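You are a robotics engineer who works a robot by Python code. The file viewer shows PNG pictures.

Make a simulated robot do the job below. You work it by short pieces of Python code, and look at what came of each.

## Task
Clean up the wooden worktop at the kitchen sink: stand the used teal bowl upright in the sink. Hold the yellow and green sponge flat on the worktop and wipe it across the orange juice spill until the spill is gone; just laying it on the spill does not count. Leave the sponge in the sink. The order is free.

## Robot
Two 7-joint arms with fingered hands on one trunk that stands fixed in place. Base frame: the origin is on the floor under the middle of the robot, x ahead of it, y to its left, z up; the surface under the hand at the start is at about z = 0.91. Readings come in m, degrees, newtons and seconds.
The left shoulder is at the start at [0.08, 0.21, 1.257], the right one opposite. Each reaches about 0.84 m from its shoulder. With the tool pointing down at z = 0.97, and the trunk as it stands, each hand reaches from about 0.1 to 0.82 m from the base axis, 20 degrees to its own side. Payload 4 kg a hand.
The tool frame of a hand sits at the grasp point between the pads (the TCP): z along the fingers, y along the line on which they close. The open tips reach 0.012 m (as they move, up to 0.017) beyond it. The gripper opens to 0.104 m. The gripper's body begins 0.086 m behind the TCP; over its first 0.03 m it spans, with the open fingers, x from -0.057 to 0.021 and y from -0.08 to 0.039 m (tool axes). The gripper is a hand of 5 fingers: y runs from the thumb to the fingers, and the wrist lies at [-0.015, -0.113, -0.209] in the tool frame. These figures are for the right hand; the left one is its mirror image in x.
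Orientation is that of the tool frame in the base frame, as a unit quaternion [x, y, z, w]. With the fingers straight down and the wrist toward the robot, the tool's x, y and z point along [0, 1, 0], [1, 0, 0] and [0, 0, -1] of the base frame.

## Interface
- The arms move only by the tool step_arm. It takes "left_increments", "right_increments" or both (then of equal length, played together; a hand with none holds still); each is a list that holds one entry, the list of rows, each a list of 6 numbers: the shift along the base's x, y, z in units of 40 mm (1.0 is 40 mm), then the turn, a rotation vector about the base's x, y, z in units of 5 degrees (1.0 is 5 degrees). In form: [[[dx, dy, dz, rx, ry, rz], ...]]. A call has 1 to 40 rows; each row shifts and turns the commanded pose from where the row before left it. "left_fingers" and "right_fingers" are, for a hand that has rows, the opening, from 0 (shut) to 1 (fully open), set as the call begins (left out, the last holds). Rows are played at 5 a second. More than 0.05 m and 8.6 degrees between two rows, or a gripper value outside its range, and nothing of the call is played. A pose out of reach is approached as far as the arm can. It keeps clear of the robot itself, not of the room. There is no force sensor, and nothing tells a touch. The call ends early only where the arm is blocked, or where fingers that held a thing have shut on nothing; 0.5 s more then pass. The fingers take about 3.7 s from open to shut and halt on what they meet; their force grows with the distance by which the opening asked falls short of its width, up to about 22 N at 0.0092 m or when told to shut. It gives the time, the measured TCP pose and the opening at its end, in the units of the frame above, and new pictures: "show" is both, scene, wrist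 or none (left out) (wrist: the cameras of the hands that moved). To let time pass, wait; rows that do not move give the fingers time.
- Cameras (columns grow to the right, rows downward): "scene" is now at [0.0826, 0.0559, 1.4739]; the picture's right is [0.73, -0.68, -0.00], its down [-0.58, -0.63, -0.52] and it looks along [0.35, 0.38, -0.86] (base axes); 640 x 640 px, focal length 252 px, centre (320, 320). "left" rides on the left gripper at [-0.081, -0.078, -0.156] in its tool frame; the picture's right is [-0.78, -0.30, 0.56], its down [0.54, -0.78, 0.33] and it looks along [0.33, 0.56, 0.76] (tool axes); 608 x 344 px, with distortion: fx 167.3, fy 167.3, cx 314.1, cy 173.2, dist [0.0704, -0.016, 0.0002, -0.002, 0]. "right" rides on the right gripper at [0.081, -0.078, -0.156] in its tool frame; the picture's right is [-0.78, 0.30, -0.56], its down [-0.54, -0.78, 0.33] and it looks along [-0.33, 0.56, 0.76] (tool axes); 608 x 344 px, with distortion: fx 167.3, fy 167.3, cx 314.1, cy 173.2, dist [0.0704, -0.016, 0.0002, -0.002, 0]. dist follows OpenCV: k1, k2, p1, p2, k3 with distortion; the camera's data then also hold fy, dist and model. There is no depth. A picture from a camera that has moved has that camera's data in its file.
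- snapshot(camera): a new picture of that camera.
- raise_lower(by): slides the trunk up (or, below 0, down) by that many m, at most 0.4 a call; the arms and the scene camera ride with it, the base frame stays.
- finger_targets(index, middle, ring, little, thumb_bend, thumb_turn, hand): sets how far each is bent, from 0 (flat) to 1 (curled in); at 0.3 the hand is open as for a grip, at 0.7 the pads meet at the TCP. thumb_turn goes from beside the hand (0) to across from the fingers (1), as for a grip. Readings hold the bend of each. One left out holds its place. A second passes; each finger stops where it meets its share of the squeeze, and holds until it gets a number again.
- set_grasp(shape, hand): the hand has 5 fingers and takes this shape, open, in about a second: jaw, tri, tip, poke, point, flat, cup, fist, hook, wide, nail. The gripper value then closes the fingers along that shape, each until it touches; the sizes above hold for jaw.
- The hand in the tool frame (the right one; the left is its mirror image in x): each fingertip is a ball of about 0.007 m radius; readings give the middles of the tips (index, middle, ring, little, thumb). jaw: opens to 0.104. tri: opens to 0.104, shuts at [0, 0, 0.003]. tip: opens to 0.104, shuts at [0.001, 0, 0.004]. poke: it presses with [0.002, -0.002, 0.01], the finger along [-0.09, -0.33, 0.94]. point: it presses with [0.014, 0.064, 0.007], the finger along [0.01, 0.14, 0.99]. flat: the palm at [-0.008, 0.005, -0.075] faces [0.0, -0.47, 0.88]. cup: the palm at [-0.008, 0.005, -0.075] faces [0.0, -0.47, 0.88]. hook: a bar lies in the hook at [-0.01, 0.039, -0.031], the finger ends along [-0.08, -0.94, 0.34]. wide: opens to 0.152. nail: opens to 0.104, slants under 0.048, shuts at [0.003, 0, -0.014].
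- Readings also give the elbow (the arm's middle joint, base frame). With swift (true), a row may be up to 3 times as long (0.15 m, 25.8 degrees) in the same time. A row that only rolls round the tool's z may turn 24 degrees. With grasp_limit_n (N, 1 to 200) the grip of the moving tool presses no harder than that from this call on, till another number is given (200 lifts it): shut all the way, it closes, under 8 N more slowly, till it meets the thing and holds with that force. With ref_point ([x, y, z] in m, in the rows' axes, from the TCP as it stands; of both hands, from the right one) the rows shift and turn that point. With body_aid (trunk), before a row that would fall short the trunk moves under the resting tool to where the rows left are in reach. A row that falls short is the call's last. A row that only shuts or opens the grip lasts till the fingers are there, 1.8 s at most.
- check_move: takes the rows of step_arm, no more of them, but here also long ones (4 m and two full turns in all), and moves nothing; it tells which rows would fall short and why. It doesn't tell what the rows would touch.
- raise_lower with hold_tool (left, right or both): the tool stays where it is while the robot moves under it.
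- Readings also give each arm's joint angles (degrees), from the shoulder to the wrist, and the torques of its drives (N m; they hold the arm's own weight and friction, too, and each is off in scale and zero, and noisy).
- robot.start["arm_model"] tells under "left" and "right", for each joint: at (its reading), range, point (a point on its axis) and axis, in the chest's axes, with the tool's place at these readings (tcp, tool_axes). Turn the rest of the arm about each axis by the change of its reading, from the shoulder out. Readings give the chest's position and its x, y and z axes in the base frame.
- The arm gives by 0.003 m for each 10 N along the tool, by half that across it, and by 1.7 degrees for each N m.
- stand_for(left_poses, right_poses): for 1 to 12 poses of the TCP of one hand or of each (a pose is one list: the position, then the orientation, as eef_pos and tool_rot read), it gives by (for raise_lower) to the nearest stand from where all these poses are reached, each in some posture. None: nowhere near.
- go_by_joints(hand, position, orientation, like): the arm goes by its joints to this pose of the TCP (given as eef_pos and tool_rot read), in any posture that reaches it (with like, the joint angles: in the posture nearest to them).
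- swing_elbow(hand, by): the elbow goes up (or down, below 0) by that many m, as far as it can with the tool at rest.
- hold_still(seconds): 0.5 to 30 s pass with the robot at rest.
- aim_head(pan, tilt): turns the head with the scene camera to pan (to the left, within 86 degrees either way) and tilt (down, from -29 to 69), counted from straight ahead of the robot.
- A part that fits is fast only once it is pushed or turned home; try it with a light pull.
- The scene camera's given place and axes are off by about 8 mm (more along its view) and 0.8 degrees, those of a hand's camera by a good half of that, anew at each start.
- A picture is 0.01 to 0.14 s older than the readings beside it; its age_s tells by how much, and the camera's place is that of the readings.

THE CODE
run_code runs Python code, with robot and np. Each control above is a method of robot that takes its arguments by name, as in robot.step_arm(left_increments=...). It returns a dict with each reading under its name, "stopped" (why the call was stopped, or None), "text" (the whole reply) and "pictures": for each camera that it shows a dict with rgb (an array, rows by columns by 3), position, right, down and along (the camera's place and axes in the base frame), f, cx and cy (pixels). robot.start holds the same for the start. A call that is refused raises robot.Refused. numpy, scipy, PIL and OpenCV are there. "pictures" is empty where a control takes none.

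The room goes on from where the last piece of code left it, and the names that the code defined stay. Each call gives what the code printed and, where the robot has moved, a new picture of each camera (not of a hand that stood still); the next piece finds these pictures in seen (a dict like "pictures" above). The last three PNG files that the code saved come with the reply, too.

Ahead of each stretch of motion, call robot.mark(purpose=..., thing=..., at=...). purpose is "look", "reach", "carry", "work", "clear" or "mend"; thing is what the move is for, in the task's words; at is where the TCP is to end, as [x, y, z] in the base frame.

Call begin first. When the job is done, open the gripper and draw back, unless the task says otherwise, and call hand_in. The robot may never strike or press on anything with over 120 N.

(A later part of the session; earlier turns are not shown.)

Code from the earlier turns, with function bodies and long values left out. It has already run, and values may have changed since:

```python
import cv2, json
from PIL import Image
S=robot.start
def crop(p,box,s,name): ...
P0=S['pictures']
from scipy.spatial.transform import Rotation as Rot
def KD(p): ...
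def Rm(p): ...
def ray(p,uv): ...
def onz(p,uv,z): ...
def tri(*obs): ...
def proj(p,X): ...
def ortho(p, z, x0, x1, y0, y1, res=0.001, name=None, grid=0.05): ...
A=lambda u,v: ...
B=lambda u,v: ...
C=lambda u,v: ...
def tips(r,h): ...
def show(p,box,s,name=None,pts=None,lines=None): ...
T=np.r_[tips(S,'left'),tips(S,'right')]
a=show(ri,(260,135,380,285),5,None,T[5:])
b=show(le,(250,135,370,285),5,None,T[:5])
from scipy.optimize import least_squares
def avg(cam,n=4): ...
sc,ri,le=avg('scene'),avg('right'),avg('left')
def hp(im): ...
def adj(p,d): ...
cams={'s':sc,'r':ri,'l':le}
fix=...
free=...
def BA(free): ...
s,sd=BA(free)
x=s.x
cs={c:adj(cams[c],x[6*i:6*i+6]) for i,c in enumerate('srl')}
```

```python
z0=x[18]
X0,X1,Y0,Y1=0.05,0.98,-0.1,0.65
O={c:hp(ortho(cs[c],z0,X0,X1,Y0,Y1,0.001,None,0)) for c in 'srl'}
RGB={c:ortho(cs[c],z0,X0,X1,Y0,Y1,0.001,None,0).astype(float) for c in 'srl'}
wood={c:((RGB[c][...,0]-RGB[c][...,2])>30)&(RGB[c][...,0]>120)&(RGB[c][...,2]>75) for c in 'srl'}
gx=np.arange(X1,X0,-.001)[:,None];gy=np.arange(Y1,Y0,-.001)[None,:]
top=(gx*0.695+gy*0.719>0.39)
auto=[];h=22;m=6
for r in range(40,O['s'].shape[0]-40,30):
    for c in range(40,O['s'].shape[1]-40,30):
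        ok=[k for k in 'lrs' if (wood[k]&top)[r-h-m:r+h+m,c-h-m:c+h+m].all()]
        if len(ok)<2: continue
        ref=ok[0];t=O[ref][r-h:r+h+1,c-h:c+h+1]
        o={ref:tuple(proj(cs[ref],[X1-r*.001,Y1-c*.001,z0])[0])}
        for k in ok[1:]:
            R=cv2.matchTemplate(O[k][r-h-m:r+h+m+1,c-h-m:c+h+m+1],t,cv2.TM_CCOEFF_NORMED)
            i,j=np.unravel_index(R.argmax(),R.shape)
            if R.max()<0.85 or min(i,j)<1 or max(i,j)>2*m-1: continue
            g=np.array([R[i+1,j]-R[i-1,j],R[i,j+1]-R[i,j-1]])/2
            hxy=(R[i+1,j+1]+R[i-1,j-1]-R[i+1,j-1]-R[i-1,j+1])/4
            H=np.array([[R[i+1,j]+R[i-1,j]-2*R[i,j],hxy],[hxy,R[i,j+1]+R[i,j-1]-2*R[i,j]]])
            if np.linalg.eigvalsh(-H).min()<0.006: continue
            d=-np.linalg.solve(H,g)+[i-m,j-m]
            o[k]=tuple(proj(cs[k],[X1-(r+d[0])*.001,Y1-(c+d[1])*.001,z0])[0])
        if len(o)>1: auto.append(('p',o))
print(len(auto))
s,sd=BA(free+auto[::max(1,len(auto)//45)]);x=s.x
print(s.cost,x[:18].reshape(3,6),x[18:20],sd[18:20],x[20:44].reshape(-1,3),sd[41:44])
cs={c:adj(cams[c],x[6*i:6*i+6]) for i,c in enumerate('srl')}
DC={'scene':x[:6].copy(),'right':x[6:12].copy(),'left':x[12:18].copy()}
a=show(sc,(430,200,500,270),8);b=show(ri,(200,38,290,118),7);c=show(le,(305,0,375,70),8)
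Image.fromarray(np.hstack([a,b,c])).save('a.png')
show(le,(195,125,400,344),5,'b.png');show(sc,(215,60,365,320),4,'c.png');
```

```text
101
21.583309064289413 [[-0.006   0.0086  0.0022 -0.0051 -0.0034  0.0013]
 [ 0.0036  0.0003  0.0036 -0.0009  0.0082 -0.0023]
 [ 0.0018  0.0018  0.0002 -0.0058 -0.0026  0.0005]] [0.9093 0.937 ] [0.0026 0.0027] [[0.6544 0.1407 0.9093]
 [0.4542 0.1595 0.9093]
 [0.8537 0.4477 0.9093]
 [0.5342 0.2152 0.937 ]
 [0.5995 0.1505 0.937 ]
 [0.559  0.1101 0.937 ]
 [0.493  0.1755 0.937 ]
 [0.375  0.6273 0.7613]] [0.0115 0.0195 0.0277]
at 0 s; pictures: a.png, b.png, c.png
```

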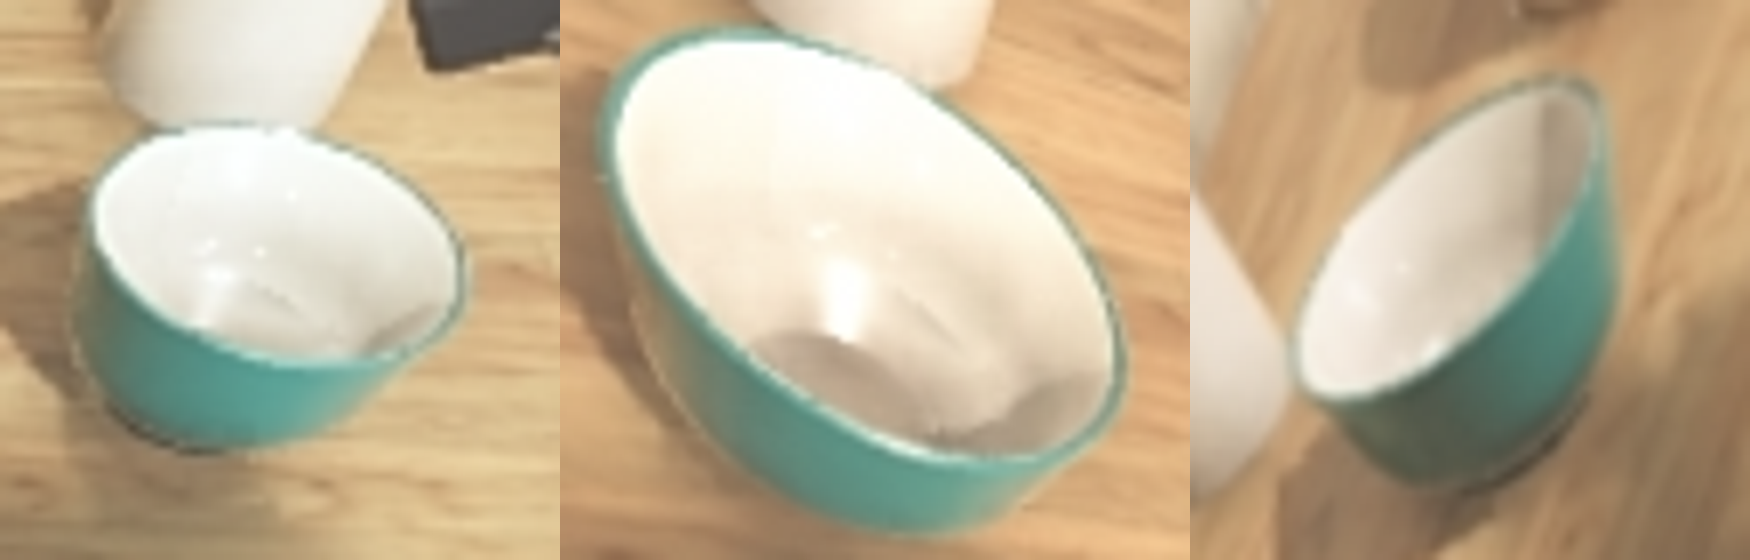

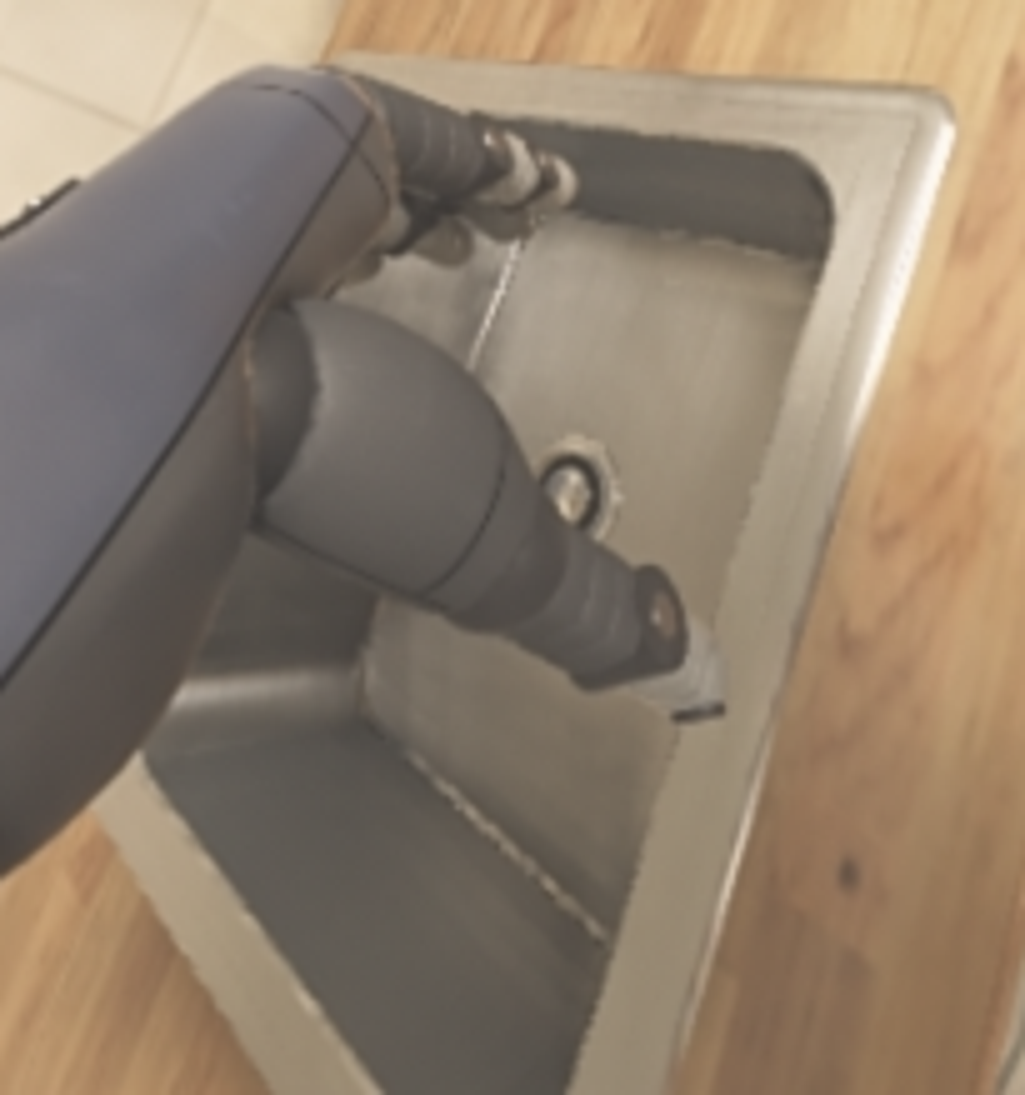

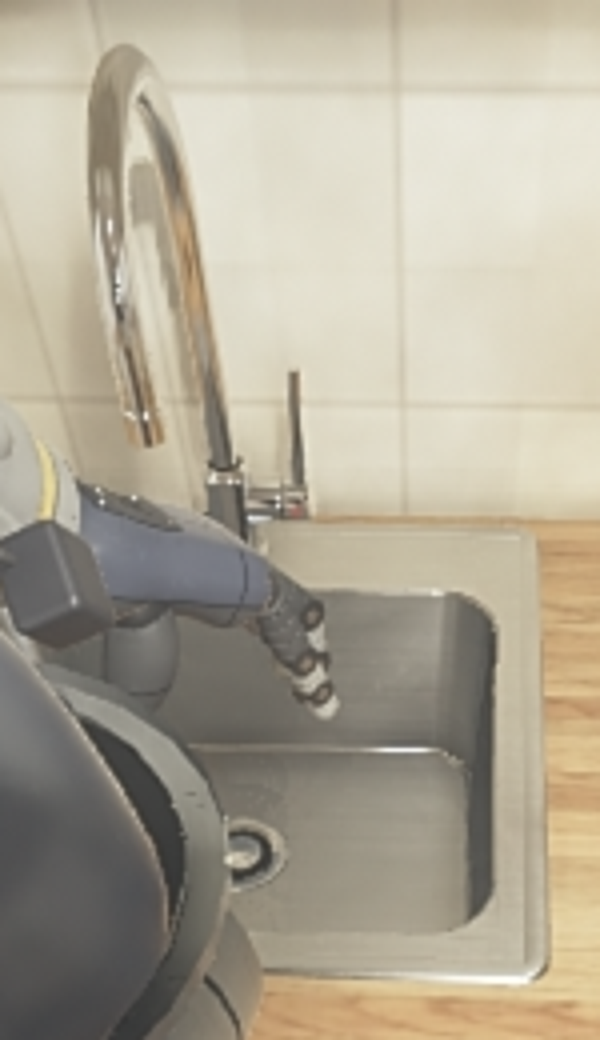

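```python
Z=lambda box,s,ox=0:(lambda u,v:(box[0]+(u-ox)/s-.5,box[1]+v/s-.5))
fa,fb,fc=Z((430,200),8),Z((200,38),7,560),Z((305,0),8,1190)
rim={'s':[fa(*q) for q in [(90,205),(135,138),(225,124),(320,139),(420,198),(463,275),(430,335),(320,368),(200,340),(115,268)]],
'r':[fb(*q) for q in [(609,140),(645,62),(730,34),(850,58),(980,136),(1075,245),(1122,360),(1085,435),(990,465),(870,440),(740,353),(650,245)]],
'l':[fc(*q) for q in [(1294,350),(1330,250),(1440,130),(1550,77),(1602,130),(1560,245),(1450,360),(1340,402)]]}
def f(b): return np.array([np.linalg.norm(onz(cs[c],uv,b[2])[:2]-b[:2])-b[3] for c in rim for uv in rim[c]])
b=least_squares(f,[.78,.22,.98,.065]);print(b.x,np.abs(b.fun).max());bowl=b.x
circ=lambda c,r,z:np.array([[c[0]+r*np.cos(t),c[1]+r*np.sin(t),z] for t in np.linspace(0,2*np.pi,60)])
L=[circ(bowl,bowl[3],bowl[2]),circ(bowl,.057,.945),circ(bowl,.048,.925),circ(bowl,.033,.91)]
a=show(cs['s'],(430,200,500,270),8,lines=L);b=show(cs['r'],(200,38,290,118),7,lines=L);c=show(cs['l'],(305,0,375,70),8,lines=L)
Image.fromarray(np.hstack([a,b,c])).save('a.png')
fl,fs=Z((195,125),5),Z((215,60),4)
e1,e2=onz(cs['s'],fs(538,540),.912),onz(cs['s'],fs(549,950),.912);print(np.degrees(np.arctan2(*(e1-e2)[1::-1])))
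e1,e2=onz(cs['l'],fl(360,52),.912),onz(cs['l'],fl(920,84),.912);print(np.degrees(np.arctan2(*(e1-e2)[1::-1])))
e1,e2=onz(cs['s'],A(220,779),.91),onz(cs['s'],A(860,795),.91);print(np.degrees(np.arctan2(*(e1-e2)[1::-1]))-90)
th=np.radians(45.7);U=np.array([np.cos(th),np.sin(th),0]);V=np.array([-np.sin(th),np.cos(th),0])
uv_=lambda X:np.array([X@U,X@V,X[2]])
W=lambda u,v,z:u*U+v*V+np.array([0,0,z])
print('rim scene',[uv_(onz(cs['s'],fs(*q),.912)) for q in [(330,591),(440,592),(497,650),(493,880),(430,934),(280,932),(400,519)]])
print('rim left',[uv_(onz(cs['l'],fl(*q),.912)) for q in [(520,118),(770,146),(825,260),(720,550),(570,1085),(375,1085),(160,785)]])
for z in (.80,.78,.76,.74,.72):
    print(z,'s',[uv_(onz(cs['s'],fs(*q),z))[:2] for q in [(220,747),(420,750),(470,800),(468,900),(243,853)]])
    print(z,'l',[uv_(onz(cs['l'],fl(*q),z))[:2] for q in [(515,250),(475,360),(600,220),(800,260),(420,765),(600,935),(572,490)]])
print('bowl',uv_(bowl[:3]),'spill',uv_(np.array([.672,.333,.91])),'sponge',uv_(x[29:41].reshape(4,3).mean(0)))
show(le,(40,130,220,250),6,'b.png');
```

```text
[0.7738 0.2116 0.9809 0.0638] 0.002931467754167527
44.77408272743776
44.97576567891939
45.49492512808973
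rim scene [array([0.881 , 0.0895, 0.912 ]), array([ 0.8817, -0.0068,  0.912 ]), array([ 0.8058, -0.0557,  0.912 ]), array([ 0.5582, -0.05  ,  0.912 ]), array([ 0.5095, -0.0064,  0.912 ]), array([0.5088, 0.0965, 0.912 ]), array([0.9886, 0.0322, 0.912 ])]
rim left [array([ 0.7388, -0.0522,  0.912 ]), array([ 0.5565, -0.0505,  0.912 ]), array([0.5099, 0.0031, 0.912 ]), array([0.5175, 0.1419, 0.912 ]), array([0.514 , 0.3446, 0.912 ]), array([0.601 , 0.4049, 0.912 ]), array([0.8213, 0.3994, 0.912 ])]
0.8 s [array([0.8067, 0.1962]), array([0.8069, 0.0092]), array([ 0.7446, -0.0374]), array([ 0.6302, -0.036 ]), array([0.6775, 0.1594])]
0.8 l [array([0.8119, 0.0142]), array([0.8108, 0.1052]), array([ 0.7397, -0.023 ]), array([ 0.5763, -0.0219]), array([0.7278, 0.357 ]), array([0.5736, 0.36  ]), array([0.6839, 0.1624])]
0.78 s [array([0.8281, 0.2025]), array([0.8283, 0.01  ]), array([ 0.7642, -0.0381]), array([ 0.6463, -0.0367]), array([0.6951, 0.1646])]
0.78 l [array([0.8316, 0.0108]), array([0.8304, 0.1057]), array([ 0.7564, -0.0279]), array([ 0.586 , -0.0267]), array([0.7439, 0.3681]), array([0.5832, 0.3713]), array([0.6982, 0.1654])]
0.76 s [array([0.8495, 0.2088]), array([0.8498, 0.0107]), array([ 0.7838, -0.0388]), array([ 0.6625, -0.0373]), array([0.7127, 0.1698])]
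0.76 l [array([0.8513, 0.0075]), array([0.8501, 0.1062]), array([ 0.773 , -0.0328]), array([ 0.5957, -0.0316]), array([0.7601, 0.3793]), array([0.5928, 0.3826]), array([0.7125, 0.1683])]
0.74 s [array([0.871 , 0.2151]), array([0.8712, 0.0114]), array([ 0.8033, -0.0395]), array([ 0.6786, -0.038 ]), array([0.7302, 0.175 ])]
0.74 l [array([0.871 , 0.0041]), array([0.8698, 0.1068]), array([ 0.7897, -0.0377]), array([ 0.6054, -0.0365]), array([0.7762, 0.3905]), array([0.6024, 0.394 ]), array([0.7268, 0.1712])]
0.72 s [array([0.8924, 0.2214]), array([0.8927, 0.0121]), array([ 0.8229, -0.0402]), array([ 0.6948, -0.0386]), array([0.7478, 0.1802])]
0.72 l [array([0.8907, 0.0008]), array([0.8894, 0.1073]), array([ 0.8063, -0.0426]), array([ 0.6151, -0.0413]), array([0.7923, 0.4017]), array([0.612 , 0.4053]), array([0.7411, 0.1742])]
bowl [ 0.6919 -0.406   0.9809] spill [ 0.7077 -0.2484  0.91  ] sponge [ 0.4982 -0.2774  0.937 ]
at 0 s; pictures: a.png, b.png
```

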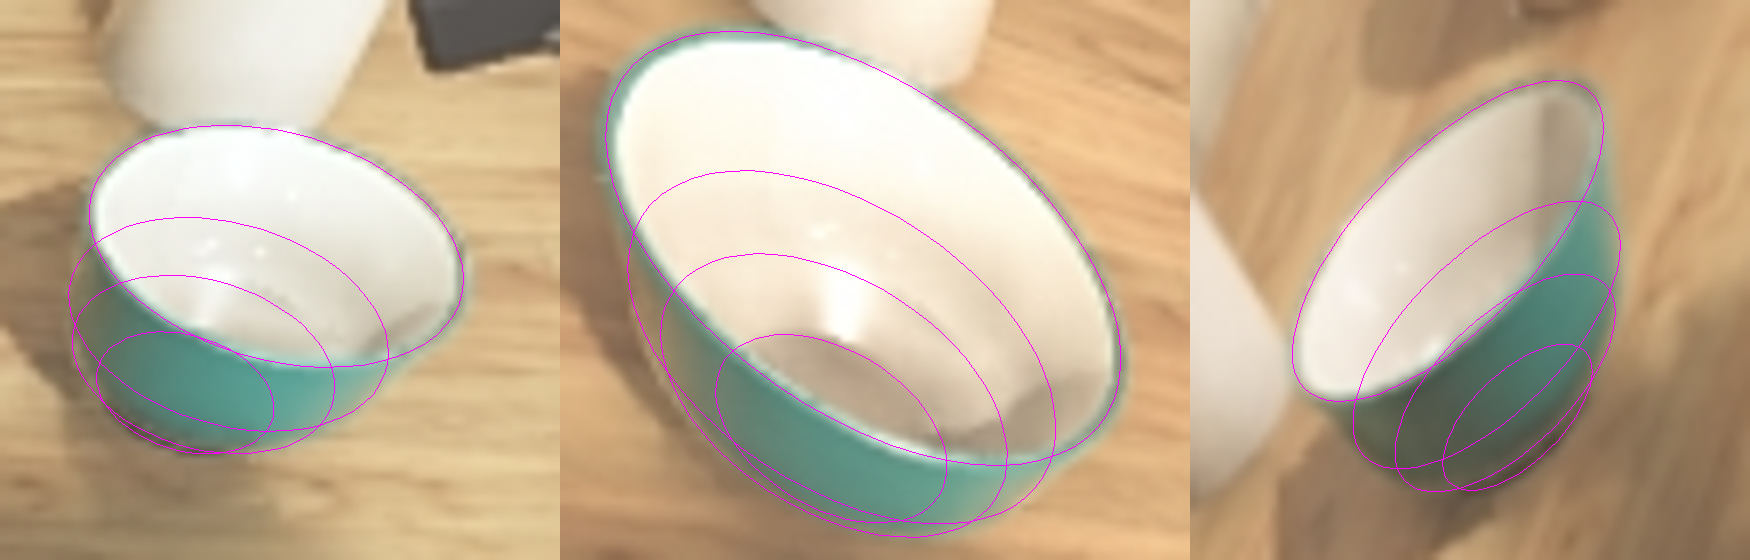

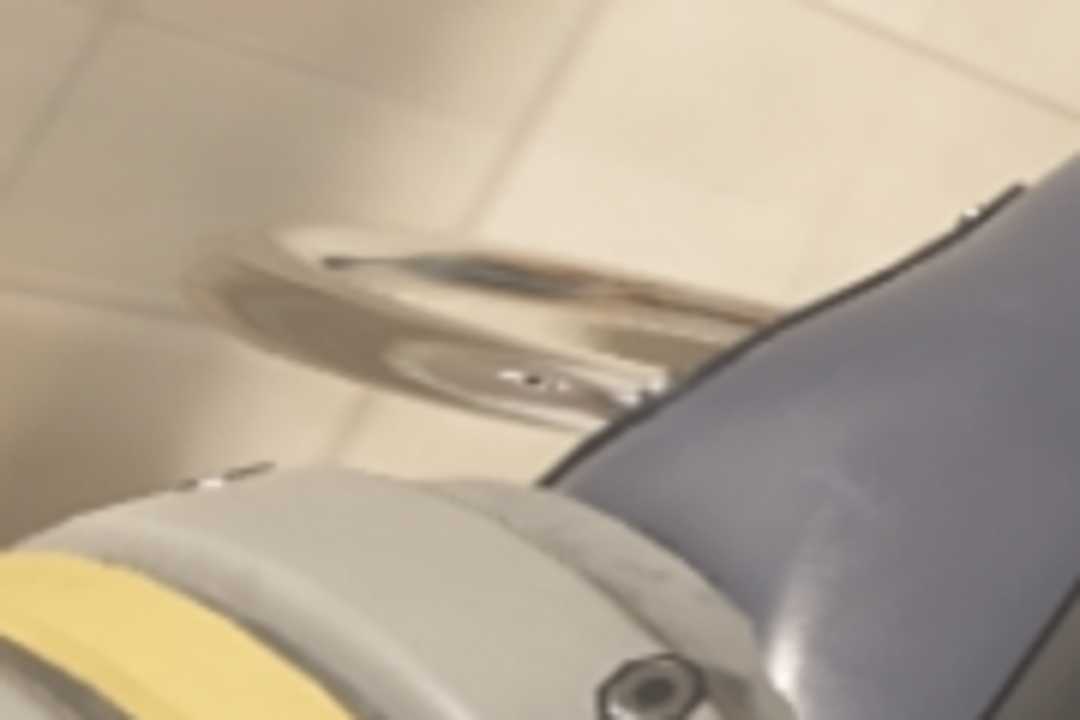

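```python
def onplane(p,uv,n,d):
    o,r=ray(p,uv);return o+r*(d-o@n)/(r@n)
for nm,q in [('spout',(147,440)),('top',(125,50)),('body',(226,470)),('front',(115,280))]:
    print(nm,uv_(onplane(cs['s'],fs(*q),V,.174)))
f6=Z((40,130),6)
for q in [(185,270),(640,410),(770,330)]: print('l',uv_(onplane(cs['l'],f6(*q),V,.174)))
print('jug top',tri((cs['s'],A(1022,124)),(cs['l'],C(257,62))))
def totool(r,h,X): return Rot.from_quat(r[h+'_tool_rot']).inv().apply(X-np.array(r[h+'_eef_pos']))
a=show(sc,(215,170,315,250),9);b=show(ri,(270,125,400,285),6)
Image.fromarray(a).save('a.png');Image.fromarray(np.hstack([b,show(le,(230,125,360,285),6)])).save('b.png')
def Rt(yaw,tilt=0,roll=0):
    R0=Rot.from_matrix(np.array([[0,1,0],[1,0,0],[0,0,-1.]]))
    return Rot.from_euler('z',yaw,degrees=True)*Rot.from_euler('y',-tilt,degrees=True)*Rot.from_euler('x',roll,degrees=True)*R0
pose=lambda p,R:[float(v) for v in list(p)+list(R.as_quat())]
def sf(h,ps):
    try: return robot.stand_for(**{h+'_poses':ps})['text']
    except Exception as e: return str(e)
for h in ('right','left'):
    print(h,'sponge',sf(h,[pose([.546,.163,.927],Rt(45))]))
    print(h,'spill',sf(h,[pose([.70,.36,.927],Rt(45))]))
    print(h,'sink',sf(h,[pose(W(.66,.06,.76),Rt(45))]))
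    print(h,'bowl',sf(h,[pose([.774,.212,.955],Rt(0 if h=='left' else 30))]))
```

```text
spout [0.7261 0.174  1.1235]
top [0.857  0.174  1.2671]
body [0.9309 0.174  0.9887]
front [0.7358 0.174  1.2048]
l [0.805  0.174  1.2672]
l [0.7248 0.174  1.192 ]
l [0.9194 0.174  1.1258]
jug top (array([0.9547, 0.3127, 1.038 ]), [0.0005, 0.0005])
right sponge by: -0.1
right spill by: None
right sink by: None
right bowl by: None
left sponge by: 0.0
left spill by: -0.1
left sink by: 0.0
left bowl by: None
at 0 s; pictures: scene, a.png, b.png
```

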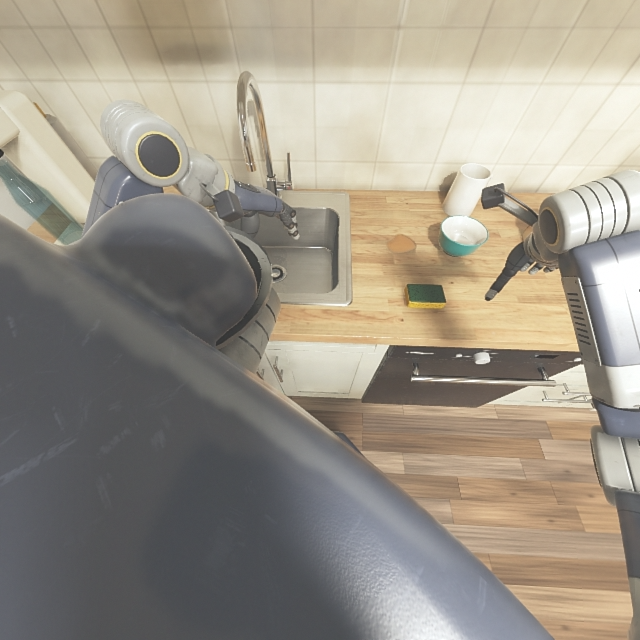

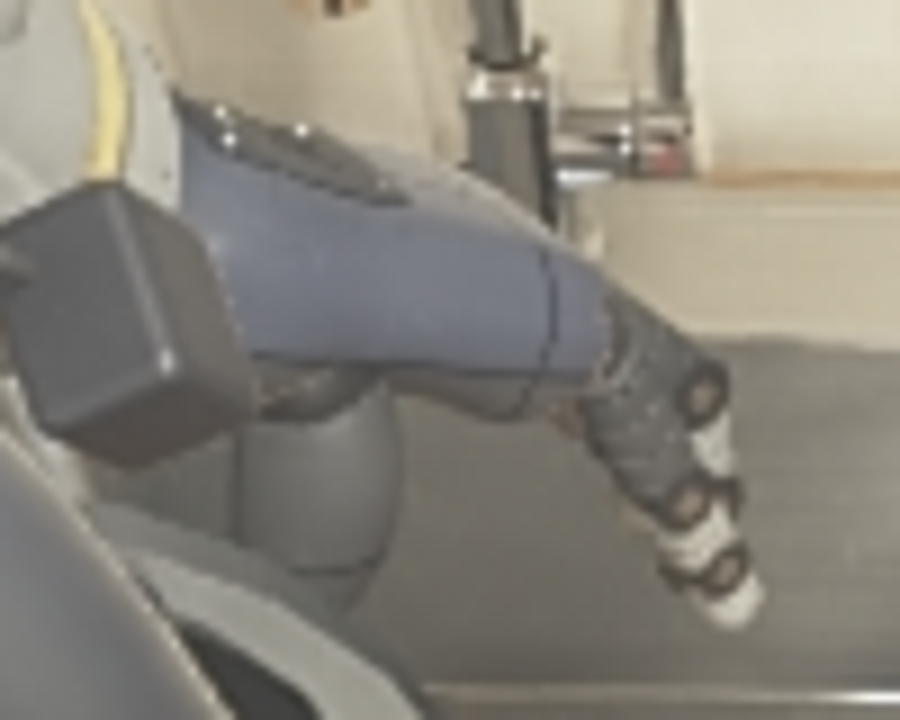

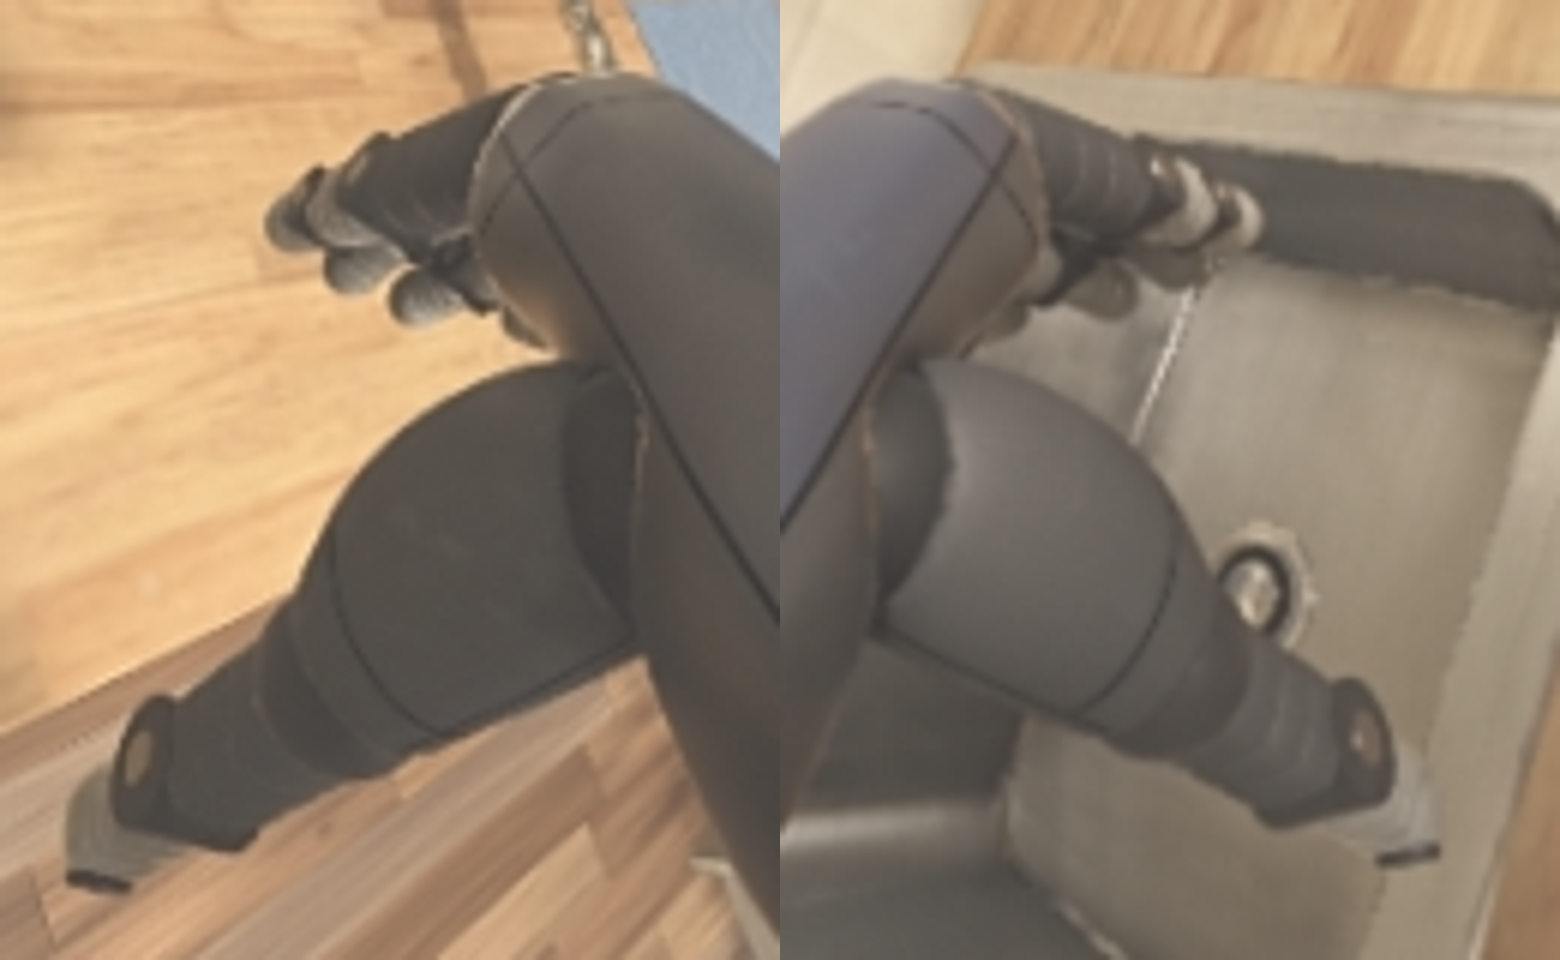

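```python
g=Z((270,125),6);g2=Z((230,125),6,780);g3=Z((215,170),9)
def tp(c,h,uv,xt):
    R=Rot.from_quat(S[h+'_tool_rot']).as_matrix();n=R[:,0];d=n@np.array(S[h+'_eef_pos'])+xt
    return totool(S,h,onplane(cs[c],uv,n,d))
print('r thumb IP',tp('r','right',g(140,762),.010),'DIP',tp('r','right',g(312,188),.014),'PIP',tp('r','right',g(357,165),.015))
print('l thumb IP',tp('l','left',g2(1364,740),-.010),'DIP',tp('l','left',g2(1228,202),-.014),'PIP',tp('l','left',g2(1160,170),-.015))
print('s DIP',tp('s','left',g3(722,570),-.014),'PIP',tp('s','left',g3(688,503),-.015),'MCP',tp('s','left',g3(590,370),-.015))
for tilt in (0,5,10,15,20):
    print(tilt,'centre',sf('left',[pose([.774,.212,.955],Rt(0,tilt))]),'| rim',sf('left',[pose([.716,.212,.955],Rt(0,tilt))]))
def rows_to(p0,R0,p1,R1,n):
    d=(np.array(p1)-p0)/n/.04;w=np.degrees((R1*R0.inv()).as_rotvec())/n/5
    return [[float(v) for v in np.r_[d,w]] for i in range(n)]
p0=np.array(S['left_eef_pos']);R0=Rot.from_quat(S['left_tool_rot'])
for p1,t in (([.774,.40,1.0],0),([.774,.212,.955],0),([.774,.212,.955],10),([.716,.212,.955],15)):
    try: print(robot.check_move(left_increments=[rows_to(p0,R0,p1,Rt(0,t),14)],right_increments=[[[-.3,-.55,0,0,0,0]]*14])['text'])
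    except Exception as e: print(e)
```

```text
r thumb IP [ 0.01   -0.0538 -0.0199] DIP [ 0.014   0.0529 -0.016 ] PIP [ 0.015   0.0482 -0.033 ]
l thumb IP [-0.01   -0.0534 -0.0212] DIP [-0.014   0.0499 -0.0123] PIP [-0.015   0.044  -0.0362]
s DIP [-0.014   0.0516 -0.0158] PIP [-0.015   0.0442 -0.0376] MCP [-0.015   0.0257 -0.0775]
0 centre by: None | rim by: -0.1
5 centre by: -0.1 | rim by: -0.1
10 centre by: -0.1 | rim by: -0.1
15 centre by: -0.1 | rim by: -0.1
20 centre by: -0.1 | rim by: 0.0
left hand would fall short: row 8, 9, 10, 11, 12, 13, 14 (row 8: joint 1, 2 at its end (1 is at the shoulder); short by 0.038 m and 0.0 degrees; no clear posture reaches the last pose from here; it does with the tool turned by [21.0, -21.0, 0.0] degrees about the base axes; with body_aid the robot looks for a place from which the rows are in reach)
left fingertips at the last pose, as now bent (base frame): [[0.831, 0.393, 0.999], [0.832, 0.41, 0.998], [0.833, 0.427, 1.002], [0.83, 0.442, 1.021], [0.714, 0.399, 1.0]]
right fingertips at the last pose, as now bent (base frame): [[0.448, -0.255, 1.078], [0.449, -0.272, 1.077], [0.449, -0.289, 1.081], [0.447, -0.304, 1.1], [0.331, -0.261, 1.079]]
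left hand would fall short: row 7, 8, 9, 10, 11, 12, 13, 14 (row 7: joint 1, 2 at its end (1 is at the shoulder); short by 0.032 m and 0.0 degrees; another posture of the arm reaches the last pose; with body_aid the robot looks for a place from which the rows are in reach)
left fingertips at the last pose, as now bent (base frame): [[0.831, 0.204, 0.954], [0.832, 0.221, 0.953], [0.833, 0.238, 0.957], [0.83, 0.253, 0.976], [0.714, 0.21, 0.955]]
right fingertips at the last pose, as now bent (base frame): [[0.448, -0.255, 1.078], [0.449, -0.272, 1.077], [0.449, -0.289, 1.081], [0.447, -0.304, 1.1], [0.331, -0.261, 1.079]]
left hand would fall short: row 7, 8, 9, 10, 11, 12, 13, 14 (row 7: joint 1, 2 at its end (1 is at the shoulder); short by 0.011 m and 0.0 degrees; another posture of the arm reaches the last pose; with body_aid the robot looks for a place from which the rows are in reach)
left fingertips at the last pose, as now bent (base frame): [[0.831, 0.204, 0.964], [0.832, 0.221, 0.964], [0.832, 0.238, 0.968], [0.826, 0.253, 0.986], [0.715, 0.21, 0.945]]
right fingertips at the last pose, as now bent (base frame): [[0.448, -0.255, 1.078], [0.449, -0.272, 1.077], [0.449, -0.289, 1.081], [0.447, -0.304, 1.1], [0.331, -0.261, 1.079]]
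left hand would fall short: row 9, 10, 11, 12, 13, 14 (row 9: joint 1, 2 at its end (1 is at the shoulder); short by 0.038 m and 1.0 degrees; another posture of the arm reaches the last pose; with body_aid the robot looks for a place from which the rows are in reach)
left fingertips at the last pose, as now bent (base frame): [[0.771, 0.204, 0.969], [0.772, 0.221, 0.969], [0.772, 0.238, 0.973], [0.764, 0.253, 0.99], [0.658, 0.21, 0.94]]
right fingertips at the last pose, as now bent (base frame): [[0.448, -0.255, 1.078], [0.449, -0.272, 1.077], [0.449, -0.289, 1.081], [0.447, -0.304, 1.1], [0.331, -0.261, 1.079]]
at 0 s; pictures: scene
```

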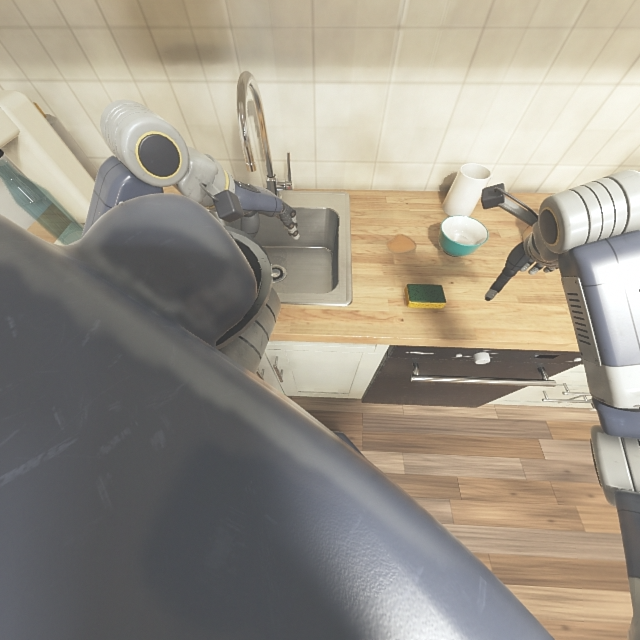

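```python
M=S['arm_model']['left'];CH=np.array(S['chest position']);CA=np.array(S['chest axes']).T
q0=np.array(M['at']);lo,hi=np.array(M['range']).T
PT=np.array(M['point']);AX=np.array(M['axis']);AX/=np.linalg.norm(AX,axis=1)[:,None]
def fk(q):
    R=np.eye(3);t=np.zeros(3);pts=[]
    for i in range(7):
        pts.append(R@PT[i]+t)
        Ri=Rot.from_rotvec(AX[i]*np.radians(q[i]-q0[i])).as_matrix()
        t=t+R@(PT[i]-Ri@PT[i]);R=R@Ri
    return CH+CA@(R@np.array(M['tcp'])+t),Rot.from_matrix(CA@R@np.array(M['tool_axes']).T),np.array(pts)@CA.T+CH
def ik(p,R,seed,ez=None,w=2e-5):
    def f(q):
        a,b,pts=fk(q)
        r=[a-p,0.3*(b*R.inv()).as_rotvec(),w*(q-seed)]
        if ez is not None: r.append([0.1*(pts[3][2]-ez)])
        return np.concatenate(r)
    s=least_squares(f,np.clip(seed,lo+1,hi-1),bounds=(lo,hi));return s.x,np.linalg.norm(s.fun[:6])
np.set_printoptions(precision=3)
print(fk(q0)[0])
seed=np.array([30,65,-60,70,0,-60,0.])
pre=np.array([.695,.2116,1.045])
for ez in (1.05,1.1,1.15,1.2,1.25):
  for sd_ in (seed,np.array([10,65,60,70,0,-90,-40.]),np.array([30,65,60,70,120,60,-100.])):
    q,e=ik(pre,Rt(0,22),sd_,ez)
    if e<.003: print(ez,q.round(0),round(e,4),fk(q)[2][3])
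```

```text
[0.252 0.393 1.119]
1.05 [ 28.  49. -42.  79.  15. -60.  20.] 0.0 [0.267 0.323 1.05 ]
1.05 [-23.  49.  42.  79. -11. -61. -24.] 0.0 [0.275 0.111 1.05 ]
1.1 [ 38.  60. -64.  79.  24. -55.  35.] 0.0 [0.271 0.38  1.099]
1.1 [-33.  60.  64.  79. -20. -58. -39.] 0.0 [0.285 0.055 1.1  ]
1.15 [ 41.  70. -78.  79.  29. -51.  46.] 0.0 [0.277 0.409 1.149]
1.15 [-37.  70.  78.  79. -26. -54. -51.] 0.0 [0.293 0.026 1.149]
1.2 [ 42.  79. -89.  79.  33. -46.  57.] 0.0 [0.284 0.423 1.199]
1.2 [-38.  79.  89.  79. -30. -49. -61.] 0.0 [0.3   0.013 1.199]
1.25 [  42.   88. -100.   79.   36.  -41.   67.] 0.0 [0.29  0.424 1.249]
1.25 [-37.  88. 100.  79. -34. -45. -71.] 0.0 [0.307 0.012 1.249]
at 0 s; pictures: none, as the robot has not moved
```

```python
CAM=np.array([-.081,-.078,-.156])
def env(X):
    u,v,z=uv_(X)
    # distance to worktop slab with sink hole
    if .51<u<.88 and -.052<v<.40:
        h=min(u-.51,.88-u,v+.052,.40-v);d=min(np.hypot(h,max(z-.913,0)),z-.735)
    elif u<.385: d=np.hypot(.385-u,max(z-.91,0))
    else: d=z-.912
    return d
TAP=np.array([W(.725,.174,z) for z in np.linspace(1.12,1.17,4)]+[W(.828-.103*np.cos(t),.174,1.17+.095*np.sin(t)) for t in np.linspace(0,np.pi,15)]+[W(.93,.174,z) for z in np.linspace(.91,1.17,12)])
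def report(q):
    p,R,pts=fk(q);e,w=pts[3],pts[5];base=p+R.apply([.015,-.035,-.105])
    fa=[e+(w-e)*t for t in np.linspace(0,1,16)];ha=[w+(base-w)*t for t in np.linspace(0,1,8)];cam=p+R.apply(CAM);kn=p+R.apply([.015,.03,-.075])
    al=np.array(fa+ha+[cam,kn,p])
    return 'q %s tcp %s el %s wr %s | forearm %.3f hand %.3f cam %.3f tap %.3f'%(q.round(0),p,e,w,min(map(env,fa)),min(map(env,ha)),env(cam),np.linalg.norm(al[:,None]-TAP,axis=2).min())
qa,_=ik(pre,Rt(0,22),seed,1.15)
for t in np.linspace(0,1,11):
    q=q0+(qa-q0)*t;print(report(q),fk(q)[1].apply([0,0,1]))
print()
for (u,v,yaw) in ((.78,.06,45),(.78,.06,20),(.78,.06,0),(.77,.28,70),(.77,.28,90),(.78,.08,75)):
    c=W(u,v,.735+.047);p=c-.058*np.array([np.cos(np.radians(yaw)),np.sin(np.radians(yaw)),0])
    for ez in (1.0,1.12):
        q,e=ik(p,Rt(yaw,22),qa+[40,0,0,0,0,0,0],ez);print((u,v,yaw),round(e,4),report(q))
```

```text
q [-57. -66. 127. 130.  94. -96.  -0.] tcp [0.252 0.393 1.119] el [-0.082  0.426  1.126] wr [0.139 0.408 1.329] | forearm 0.256 hand 0.312 cam 0.368 tap 0.254 [-0.    -0.001 -1.   ]
q [-47. -53. 106. 125.  87. -91.   4.] tcp [0.255 0.372 1.039] el [-0.095  0.368  1.071] wr [0.144 0.443 1.237] | forearm 0.241 hand 0.221 cam 0.310 tap 0.243 [-0.012 -0.381 -0.925]
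q [-37. -39.  86. 120.  81. -87.   9.] tcp [0.279 0.317 0.974] el [-0.084  0.308  1.025] wr [0.161 0.437 1.142] | forearm 0.196 hand 0.137 cam 0.245 tap 0.288 [ 0.032 -0.669 -0.743]
q [-27. -26.  66. 115.  74. -82.  14.] tcp [0.329 0.241 0.941] el [-0.05   0.256  0.989] wr [0.203 0.396 1.071] | forearm 0.143 hand 0.083 cam 0.198 tap 0.307 [ 0.073 -0.844 -0.532]
q [-17. -12.  45. 110.  68. -78.  18.] tcp [0.396 0.163 0.949] el [0.003 0.219 0.966] wr [0.267 0.34  1.042] | forearm 0.115 hand 0.071 cam 0.187 tap 0.330 [ 0.079 -0.927 -0.366]
q [ -8.   2.  25. 104.  61. -73.  23.] tcp [0.465 0.096 0.989] el [0.07  0.202 0.956] wr [0.34  0.286 1.058] | forearm 0.116 hand 0.100 cam 0.214 tap 0.362 [ 0.057 -0.953 -0.299]
q [  2.  15.   4.  99.  55. -69.  28.] tcp [0.525 0.048 1.039] el [0.14  0.21  0.962] wr [0.402 0.241 1.106] | forearm 0.121 hand 0.152 cam 0.262 tap 0.400 [ 0.042 -0.936 -0.351]
q [ 12.  29. -16.  94.  48. -64.  32.] tcp [0.574 0.025 1.076] el [0.204 0.241 0.985] wr [0.446 0.207 1.161] | forearm 0.102 hand 0.202 cam 0.307 tap 0.422 [ 0.075 -0.86  -0.504]
q [ 22.  43. -37.  89.  42. -60.  37.] tcp [0.618 0.034 1.086] el [0.253 0.291 1.025] wr [0.473 0.186 1.2  ] | forearm 0.113 hand 0.231 cam 0.323 tap 0.383 [ 0.169 -0.691 -0.703]
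q [ 32.  56. -57.  84.  36. -55.  42.] tcp [0.662 0.092 1.07 ] el [0.278 0.351 1.081] wr [0.494 0.187 1.211] | forearm 0.169 hand 0.232 cam 0.300 tap 0.310 [ 0.292 -0.399 -0.869]
q [ 41.  70. -78.  79.  29. -51.  46.] tcp [0.695 0.212 1.045] el [0.277 0.409 1.149] wr [0.511 0.227 1.196] | forearm 0.237 hand 0.217 cam 0.248 tap 0.254 [ 0.375  0.    -0.927]

(0.78, 0.06, 45) 0.0 q [ 98.  31. -90.  71. -21. -29.  65.] tcp [0.461 0.559 0.782] el [0.038 0.36  1.   ] wr [0.32  0.44  0.933] | forearm 0.027 hand 0.035 cam 0.033 tap 0.235
(0.78, 0.06, 45) 0.0 q [  85.   60. -126.   71.  -20.  -41.  116.] tcp [0.461 0.559 0.782] el [0.086 0.477 1.119] wr [0.32  0.44  0.933] | forearm 0.035 hand 0.035 cam 0.033 tap 0.235
(0.78, 0.06, 20) 0.0001 q [100.  32. -75.  62.  77. -22. -52.] tcp [0.447 0.58  0.782] el [0.033 0.359 1.   ] wr [0.27  0.532 0.934] | forearm 0.034 hand 0.062 cam 0.065 tap 0.215
(0.78, 0.06, 20) 0.0008 q [  99.   53. -109.   62.  141.   -3.  -82.] tcp [0.447 0.58  0.782] el [0.021 0.445 1.079] wr [0.27  0.532 0.934] | forearm 0.049 hand 0.063 cam 0.065 tap 0.215
(0.78, 0.06, 0) 0.0001 q [ 78.  36. -30.  40.  81. -55. -89.] tcp [0.444 0.6   0.782] el [0.103 0.368 1.002] wr [0.26  0.615 0.934] | forearm 0.047 hand 0.114 cam 0.080 tap 0.196
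(0.78, 0.06, 0) 0.0002 q [  90.   58. -108.   41.  164.  -34. -108.] tcp [0.444 0.6   0.782] el [0.06  0.467 1.102] wr [0.26  0.615 0.934] | forearm 0.080 hand 0.114 cam 0.080 tap 0.196
(0.77, 0.28, 70) 0.0003 q [107.  25. -69.  67. -23. -29.  57.] tcp [0.318 0.692 0.782] el [0.026 0.32  0.982] wr [0.241 0.525 0.933] | forearm 0.028 hand 0.040 cam 0.122 tap 0.244
(0.77, 0.28, 70) 0.0023 q [107.  27. -71.  66. -23. -30.  59.] tcp [0.319 0.693 0.782] el [0.024 0.327 0.985] wr [0.243 0.526 0.934] | forearm 0.028 hand 0.042 cam 0.124 tap 0.242
(0.77, 0.28, 90) 0.0 q [ 89.  33. -72.  60. -31. -56.  89.] tcp [0.337 0.689 0.782] el [0.064 0.367 1.001] wr [0.322 0.505 0.933] | forearm 0.038 hand 0.079 cam 0.142 tap 0.230
(0.77, 0.28, 90) 0.0 q [  85.   61. -121.   60.    4.  -63.  121.] tcp [0.337 0.689 0.782] el [0.087 0.477 1.119] wr [0.322 0.505 0.933] | forearm 0.069 hand 0.079 cam 0.142 tap 0.230
(0.78, 0.08, 75) 0.0 q [ 69.  33. -75.  62. -30. -64.  94.] tcp [0.472 0.558 0.782] el [0.118 0.363 1.001] wr [0.411 0.385 0.933] | forearm 0.034 hand 0.034 cam -0.015 tap 0.240
(0.78, 0.08, 75) 0.0 q [  63.   61. -121.   62.    8.  -69.  124.] tcp [0.472 0.558 0.782] el [0.185 0.455 1.119] wr [0.41  0.385 0.933] | forearm 0.034 hand 0.034 cam -0.015 tap 0.240
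at 0 s; pictures: none, as the robot has not moved
```

```python
from scipy.spatial.transform import Slerp
from scipy.ndimage import gaussian_filter1d
def path(ps,Rs,vmax=.036,wmax=6.,acc=.012,smooth=.02,vend=.006,vstart=.008):
    ps=np.array(ps,float);Rs=Rot.concatenate(Rs)
    seg=np.maximum(np.linalg.norm(np.diff(ps,axis=0),axis=1),np.degrees((Rs[1:]*Rs[:-1].inv()).magnitude())/wmax*vmax)+1e-6
    s=np.r_[0,np.cumsum(seg)];N=max(int(s[-1]/.0005),10);ss=np.linspace(0,s[-1],N)
    P=np.c_[[np.interp(ss,s,ps[:,i]) for i in range(3)]].T
    Wv=(Slerp(s,Rs)(np.clip(ss,0,s[-1]))*Rs[0].inv()).as_rotvec();Q=np.c_[P,Wv]
    if smooth and len(ps)>2:
        Q=gaussian_filter1d(np.r_[2*Q[0]-Q[:0:-1],Q,2*Q[-1]-Q[-2::-1]],smooth/(ss[1]),axis=0)[N-1:2*N-1]
    v=np.minimum(vmax,np.minimum(np.sqrt(vstart**2+2*acc*ss),np.sqrt(vend**2+2*acc*(s[-1]-ss))))
    t=np.r_[0,np.cumsum(np.diff(ss)/v[1:])];n=int(np.ceil(t[-1]));tt=np.linspace(0,t[-1],n+1)
    Q=np.c_[[np.interp(tt,t,Q[:,i]) for i in range(6)]].T
    RR=Rot.from_rotvec(Q[:,3:])*Rs[0]
    rows=np.c_[np.diff(Q[:,:3],axis=0)/.04,np.degrees((RR[1:]*RR[:-1].inv()).as_rotvec())/5]
    return rows.tolist(),Q[:,:3],RR
def brief(r,h='left'):
    print('t',r['time_s'],'stopped',r['stopped'])
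    for k in ('eef_pos','tool_rot','finger_gap','bend','fingertips','joint angles','joint torques','elbow'): print(' ',k,np.array(r[h+'_'+k]).tolist())
    print('  chest',r['chest position'])
Rr=Rot.from_quat(S['right_tool_rot']);goal=[.46,-.22,1.09]
rows,_,_=path([S['right_eef_pos'],goal],[Rr,Rr],vmax=.045,acc=.02)
c=robot.check_move(right_increments=[rows])['text'];print(c)
if 'fall short' not in c.split('\n')[0] or 'no row' in c:
    robot.mark(purpose='clear',thing='room for the left hand at the teal bowl and the sponge',at=goal)
    r=robot.step_arm(right_increments=[rows]);brief(r,'right')
```

```text
every row is in reach
right fingertips at the last pose, as now bent (base frame): [[0.515, -0.214, 1.086], [0.516, -0.231, 1.085], [0.516, -0.248, 1.089], [0.514, -0.263, 1.108], [0.398, -0.22, 1.087]]
t 2.2 stopped None
  eef_pos [0.4592, -0.2186, 1.0884]
  tool_rot [0.707, 0.707, -0.002, -0.001]
  finger_gap 0.1039
  bend [0.3, 0.3, 0.3, 0.3, 0.3, 0.97]
  fingertips [[0.0059, 0.0578, 0.0031], [-0.011, 0.0597, 0.0039], [-0.0279, 0.0589, -0.0001], [-0.0429, 0.0568, -0.0188], [0.0005, -0.0595, 0.0016]]
  joint angles [47.7, 54.4, -50.3, 119.4, 39.5, -108.8, 32.4]
  joint torques [1.16, 10.32, 2.67, 3.17, -0.25, 0.72, 0.06]
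  elbow [0.2273, -0.3975, 1.0722]
  chest [0.0017, 0.0005, 1.2565]
at 2 s; pictures: scene, right
```

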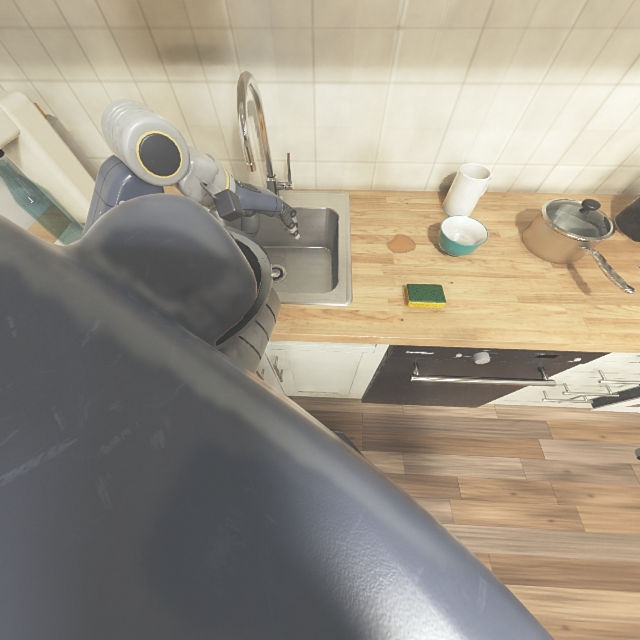

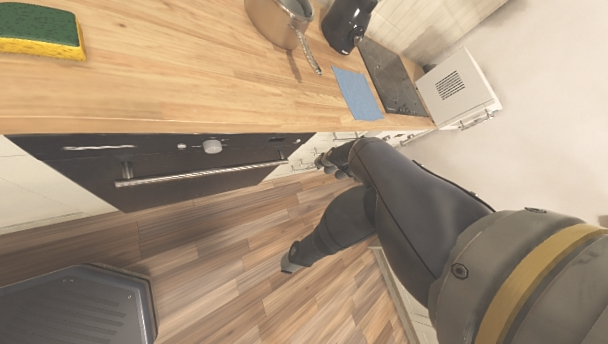

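```python
SC1=avg('scene');RI1=avg('right')
D2=lambda yaw:np.array([np.cos(np.radians(yaw)),np.sin(np.radians(yaw)),0])
for (u,v,yaw) in ((.78,.06,45),(.78,.06,25),(.78,.06,10),(.78,.10,60),(.77,.28,70),(.77,.28,90),(.77,.29,100)):
    c=W(u,v,.735+.045);p=c-.056*D2(yaw)
    for ez in (1.02,1.12):
        q,e=ik(p,Rt(yaw,15),qa+[40,0,0,0,0,0,0],ez);print((u,v,yaw),round(e,4),report(q))
pre=np.array([.68,.19,1.07]);qa,e=ik(pre,Rt(10,15),seed,1.17);print(e,report(qa))
```

```text
(0.78, 0.06, 45) 0.0 q [ 93.  38. -91.  70.  -5. -35.  58.] tcp [0.462 0.561 0.78 ] el [0.05  0.392 1.02 ] wr [0.336 0.455 0.953] | forearm 0.052 hand 0.064 cam 0.033 tap 0.225
(0.78, 0.06, 45) 0.0 q [  85.   61. -120.   70.   -4.  -36.  100.] tcp [0.462 0.561 0.78 ] el [0.086 0.477 1.119] wr [0.336 0.455 0.953] | forearm 0.064 hand 0.064 cam 0.033 tap 0.225
(0.78, 0.06, 25) 0.0 q [ 98.  39. -84.  65.  48. -22. -10.] tcp [0.451 0.576 0.78 ] el [0.034 0.391 1.021] wr [0.296 0.521 0.953] | forearm 0.055 hand 0.080 cam 0.081 tap 0.212
(0.78, 0.06, 25) 0.0 q [  93.   61. -117.   65.    7.   -9.   70.] tcp [0.451 0.576 0.78 ] el [0.049 0.474 1.117] wr [0.296 0.521 0.953] | forearm 0.075 hand 0.080 cam 0.081 tap 0.212
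(0.78, 0.06, 10) 0.0 q [ 92.  39. -68.  53.  83. -35. -60.] tcp [0.447 0.59  0.78 ] el [0.055 0.393 1.02 ] wr [0.283 0.577 0.953] | forearm 0.062 hand 0.108 cam 0.083 tap 0.200
(0.78, 0.06, 10) 0.0001 q [  92.   60. -111.   53.  141.  -16.  -78.] tcp [0.447 0.59  0.78 ] el [0.051 0.471 1.112] wr [0.283 0.577 0.953] | forearm 0.089 hand 0.108 cam 0.083 tap 0.200
(0.78, 0.1, 60) 0.0 q [ 89.  38. -90.  69. -13. -47.  75.] tcp [0.445 0.58  0.78 ] el [0.062 0.394 1.02 ] wr [0.35  0.445 0.953] | forearm 0.053 hand 0.067 cam 0.031 tap 0.217
(0.78, 0.1, 60) 0.0 q [  82.   61. -120.   69.    1.  -50.  107.] tcp [0.445 0.58  0.78 ] el [0.102 0.476 1.119] wr [0.35  0.445 0.953] | forearm 0.067 hand 0.067 cam 0.031 tap 0.217
(0.77, 0.28, 70) 0.0001 q [107.  38. -84.  65.  -6. -37.  61.] tcp [0.318 0.694 0.78 ] el [0.007 0.378 1.018] wr [0.248 0.545 0.953] | forearm 0.051 hand 0.067 cam 0.137 tap 0.227
(0.77, 0.28, 70) 0.0 q [ 101.   61. -118.   65.   -0.  -38.  100.] tcp [0.318 0.694 0.78 ] el [0.01  0.467 1.119] wr [0.248 0.545 0.953] | forearm 0.064 hand 0.067 cam 0.137 tap 0.227
(0.77, 0.28, 90) 0.0 q [ 90.  39. -77.  59. -15. -57.  85.] tcp [0.337 0.691 0.78 ] el [0.061 0.395 1.02 ] wr [0.322 0.527 0.953] | forearm 0.061 hand 0.100 cam 0.154 tap 0.211
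(0.77, 0.28, 90) 0.0 q [  87.   61. -115.   59.   11.  -58.  111.] tcp [0.337 0.691 0.78 ] el [0.077 0.477 1.119] wr [0.322 0.527 0.953] | forearm 0.089 hand 0.100 cam 0.154 tap 0.209
(0.77, 0.29, 100) 0.0 q [ 79.  40. -67.  52. -17. -64.  91.] tcp [0.34  0.698 0.78 ] el [0.096 0.395 1.021] wr [0.354 0.535 0.953] | forearm 0.067 hand 0.126 cam 0.144 tap 0.200
(0.77, 0.29, 100) 0.0 q [  79.   61. -113.   52.   18.  -64.  115.] tcp [0.34  0.698 0.78 ] el [0.11  0.475 1.119] wr [0.354 0.535 0.953] | forearm 0.105 hand 0.126 cam 0.144 tap 0.194
8.114667099063426e-06 q [ 33.  74. -73.  79.  30. -70.  54.] tcp [0.68 0.19 1.07] el [0.31  0.382 1.169] wr [0.516 0.176 1.243] | forearm 0.257 hand 0.250 cam 0.289 tap 0.268
at 2 s; pictures: none, as the robot has not moved
```

```python
robot.mark(purpose='reach',thing='teal bowl',at=[.719,.197,.955])
try:
    r=robot.go_by_joints(hand='left',position=pre.tolist(),orientation=Rt(10,15).as_quat().tolist(),like=qa.round(1).tolist());brief(r)
except robot.Refused as e: print('refused',e)
```

```text
refused it found no way there; nothing moved
at 2 s; pictures: scene
```

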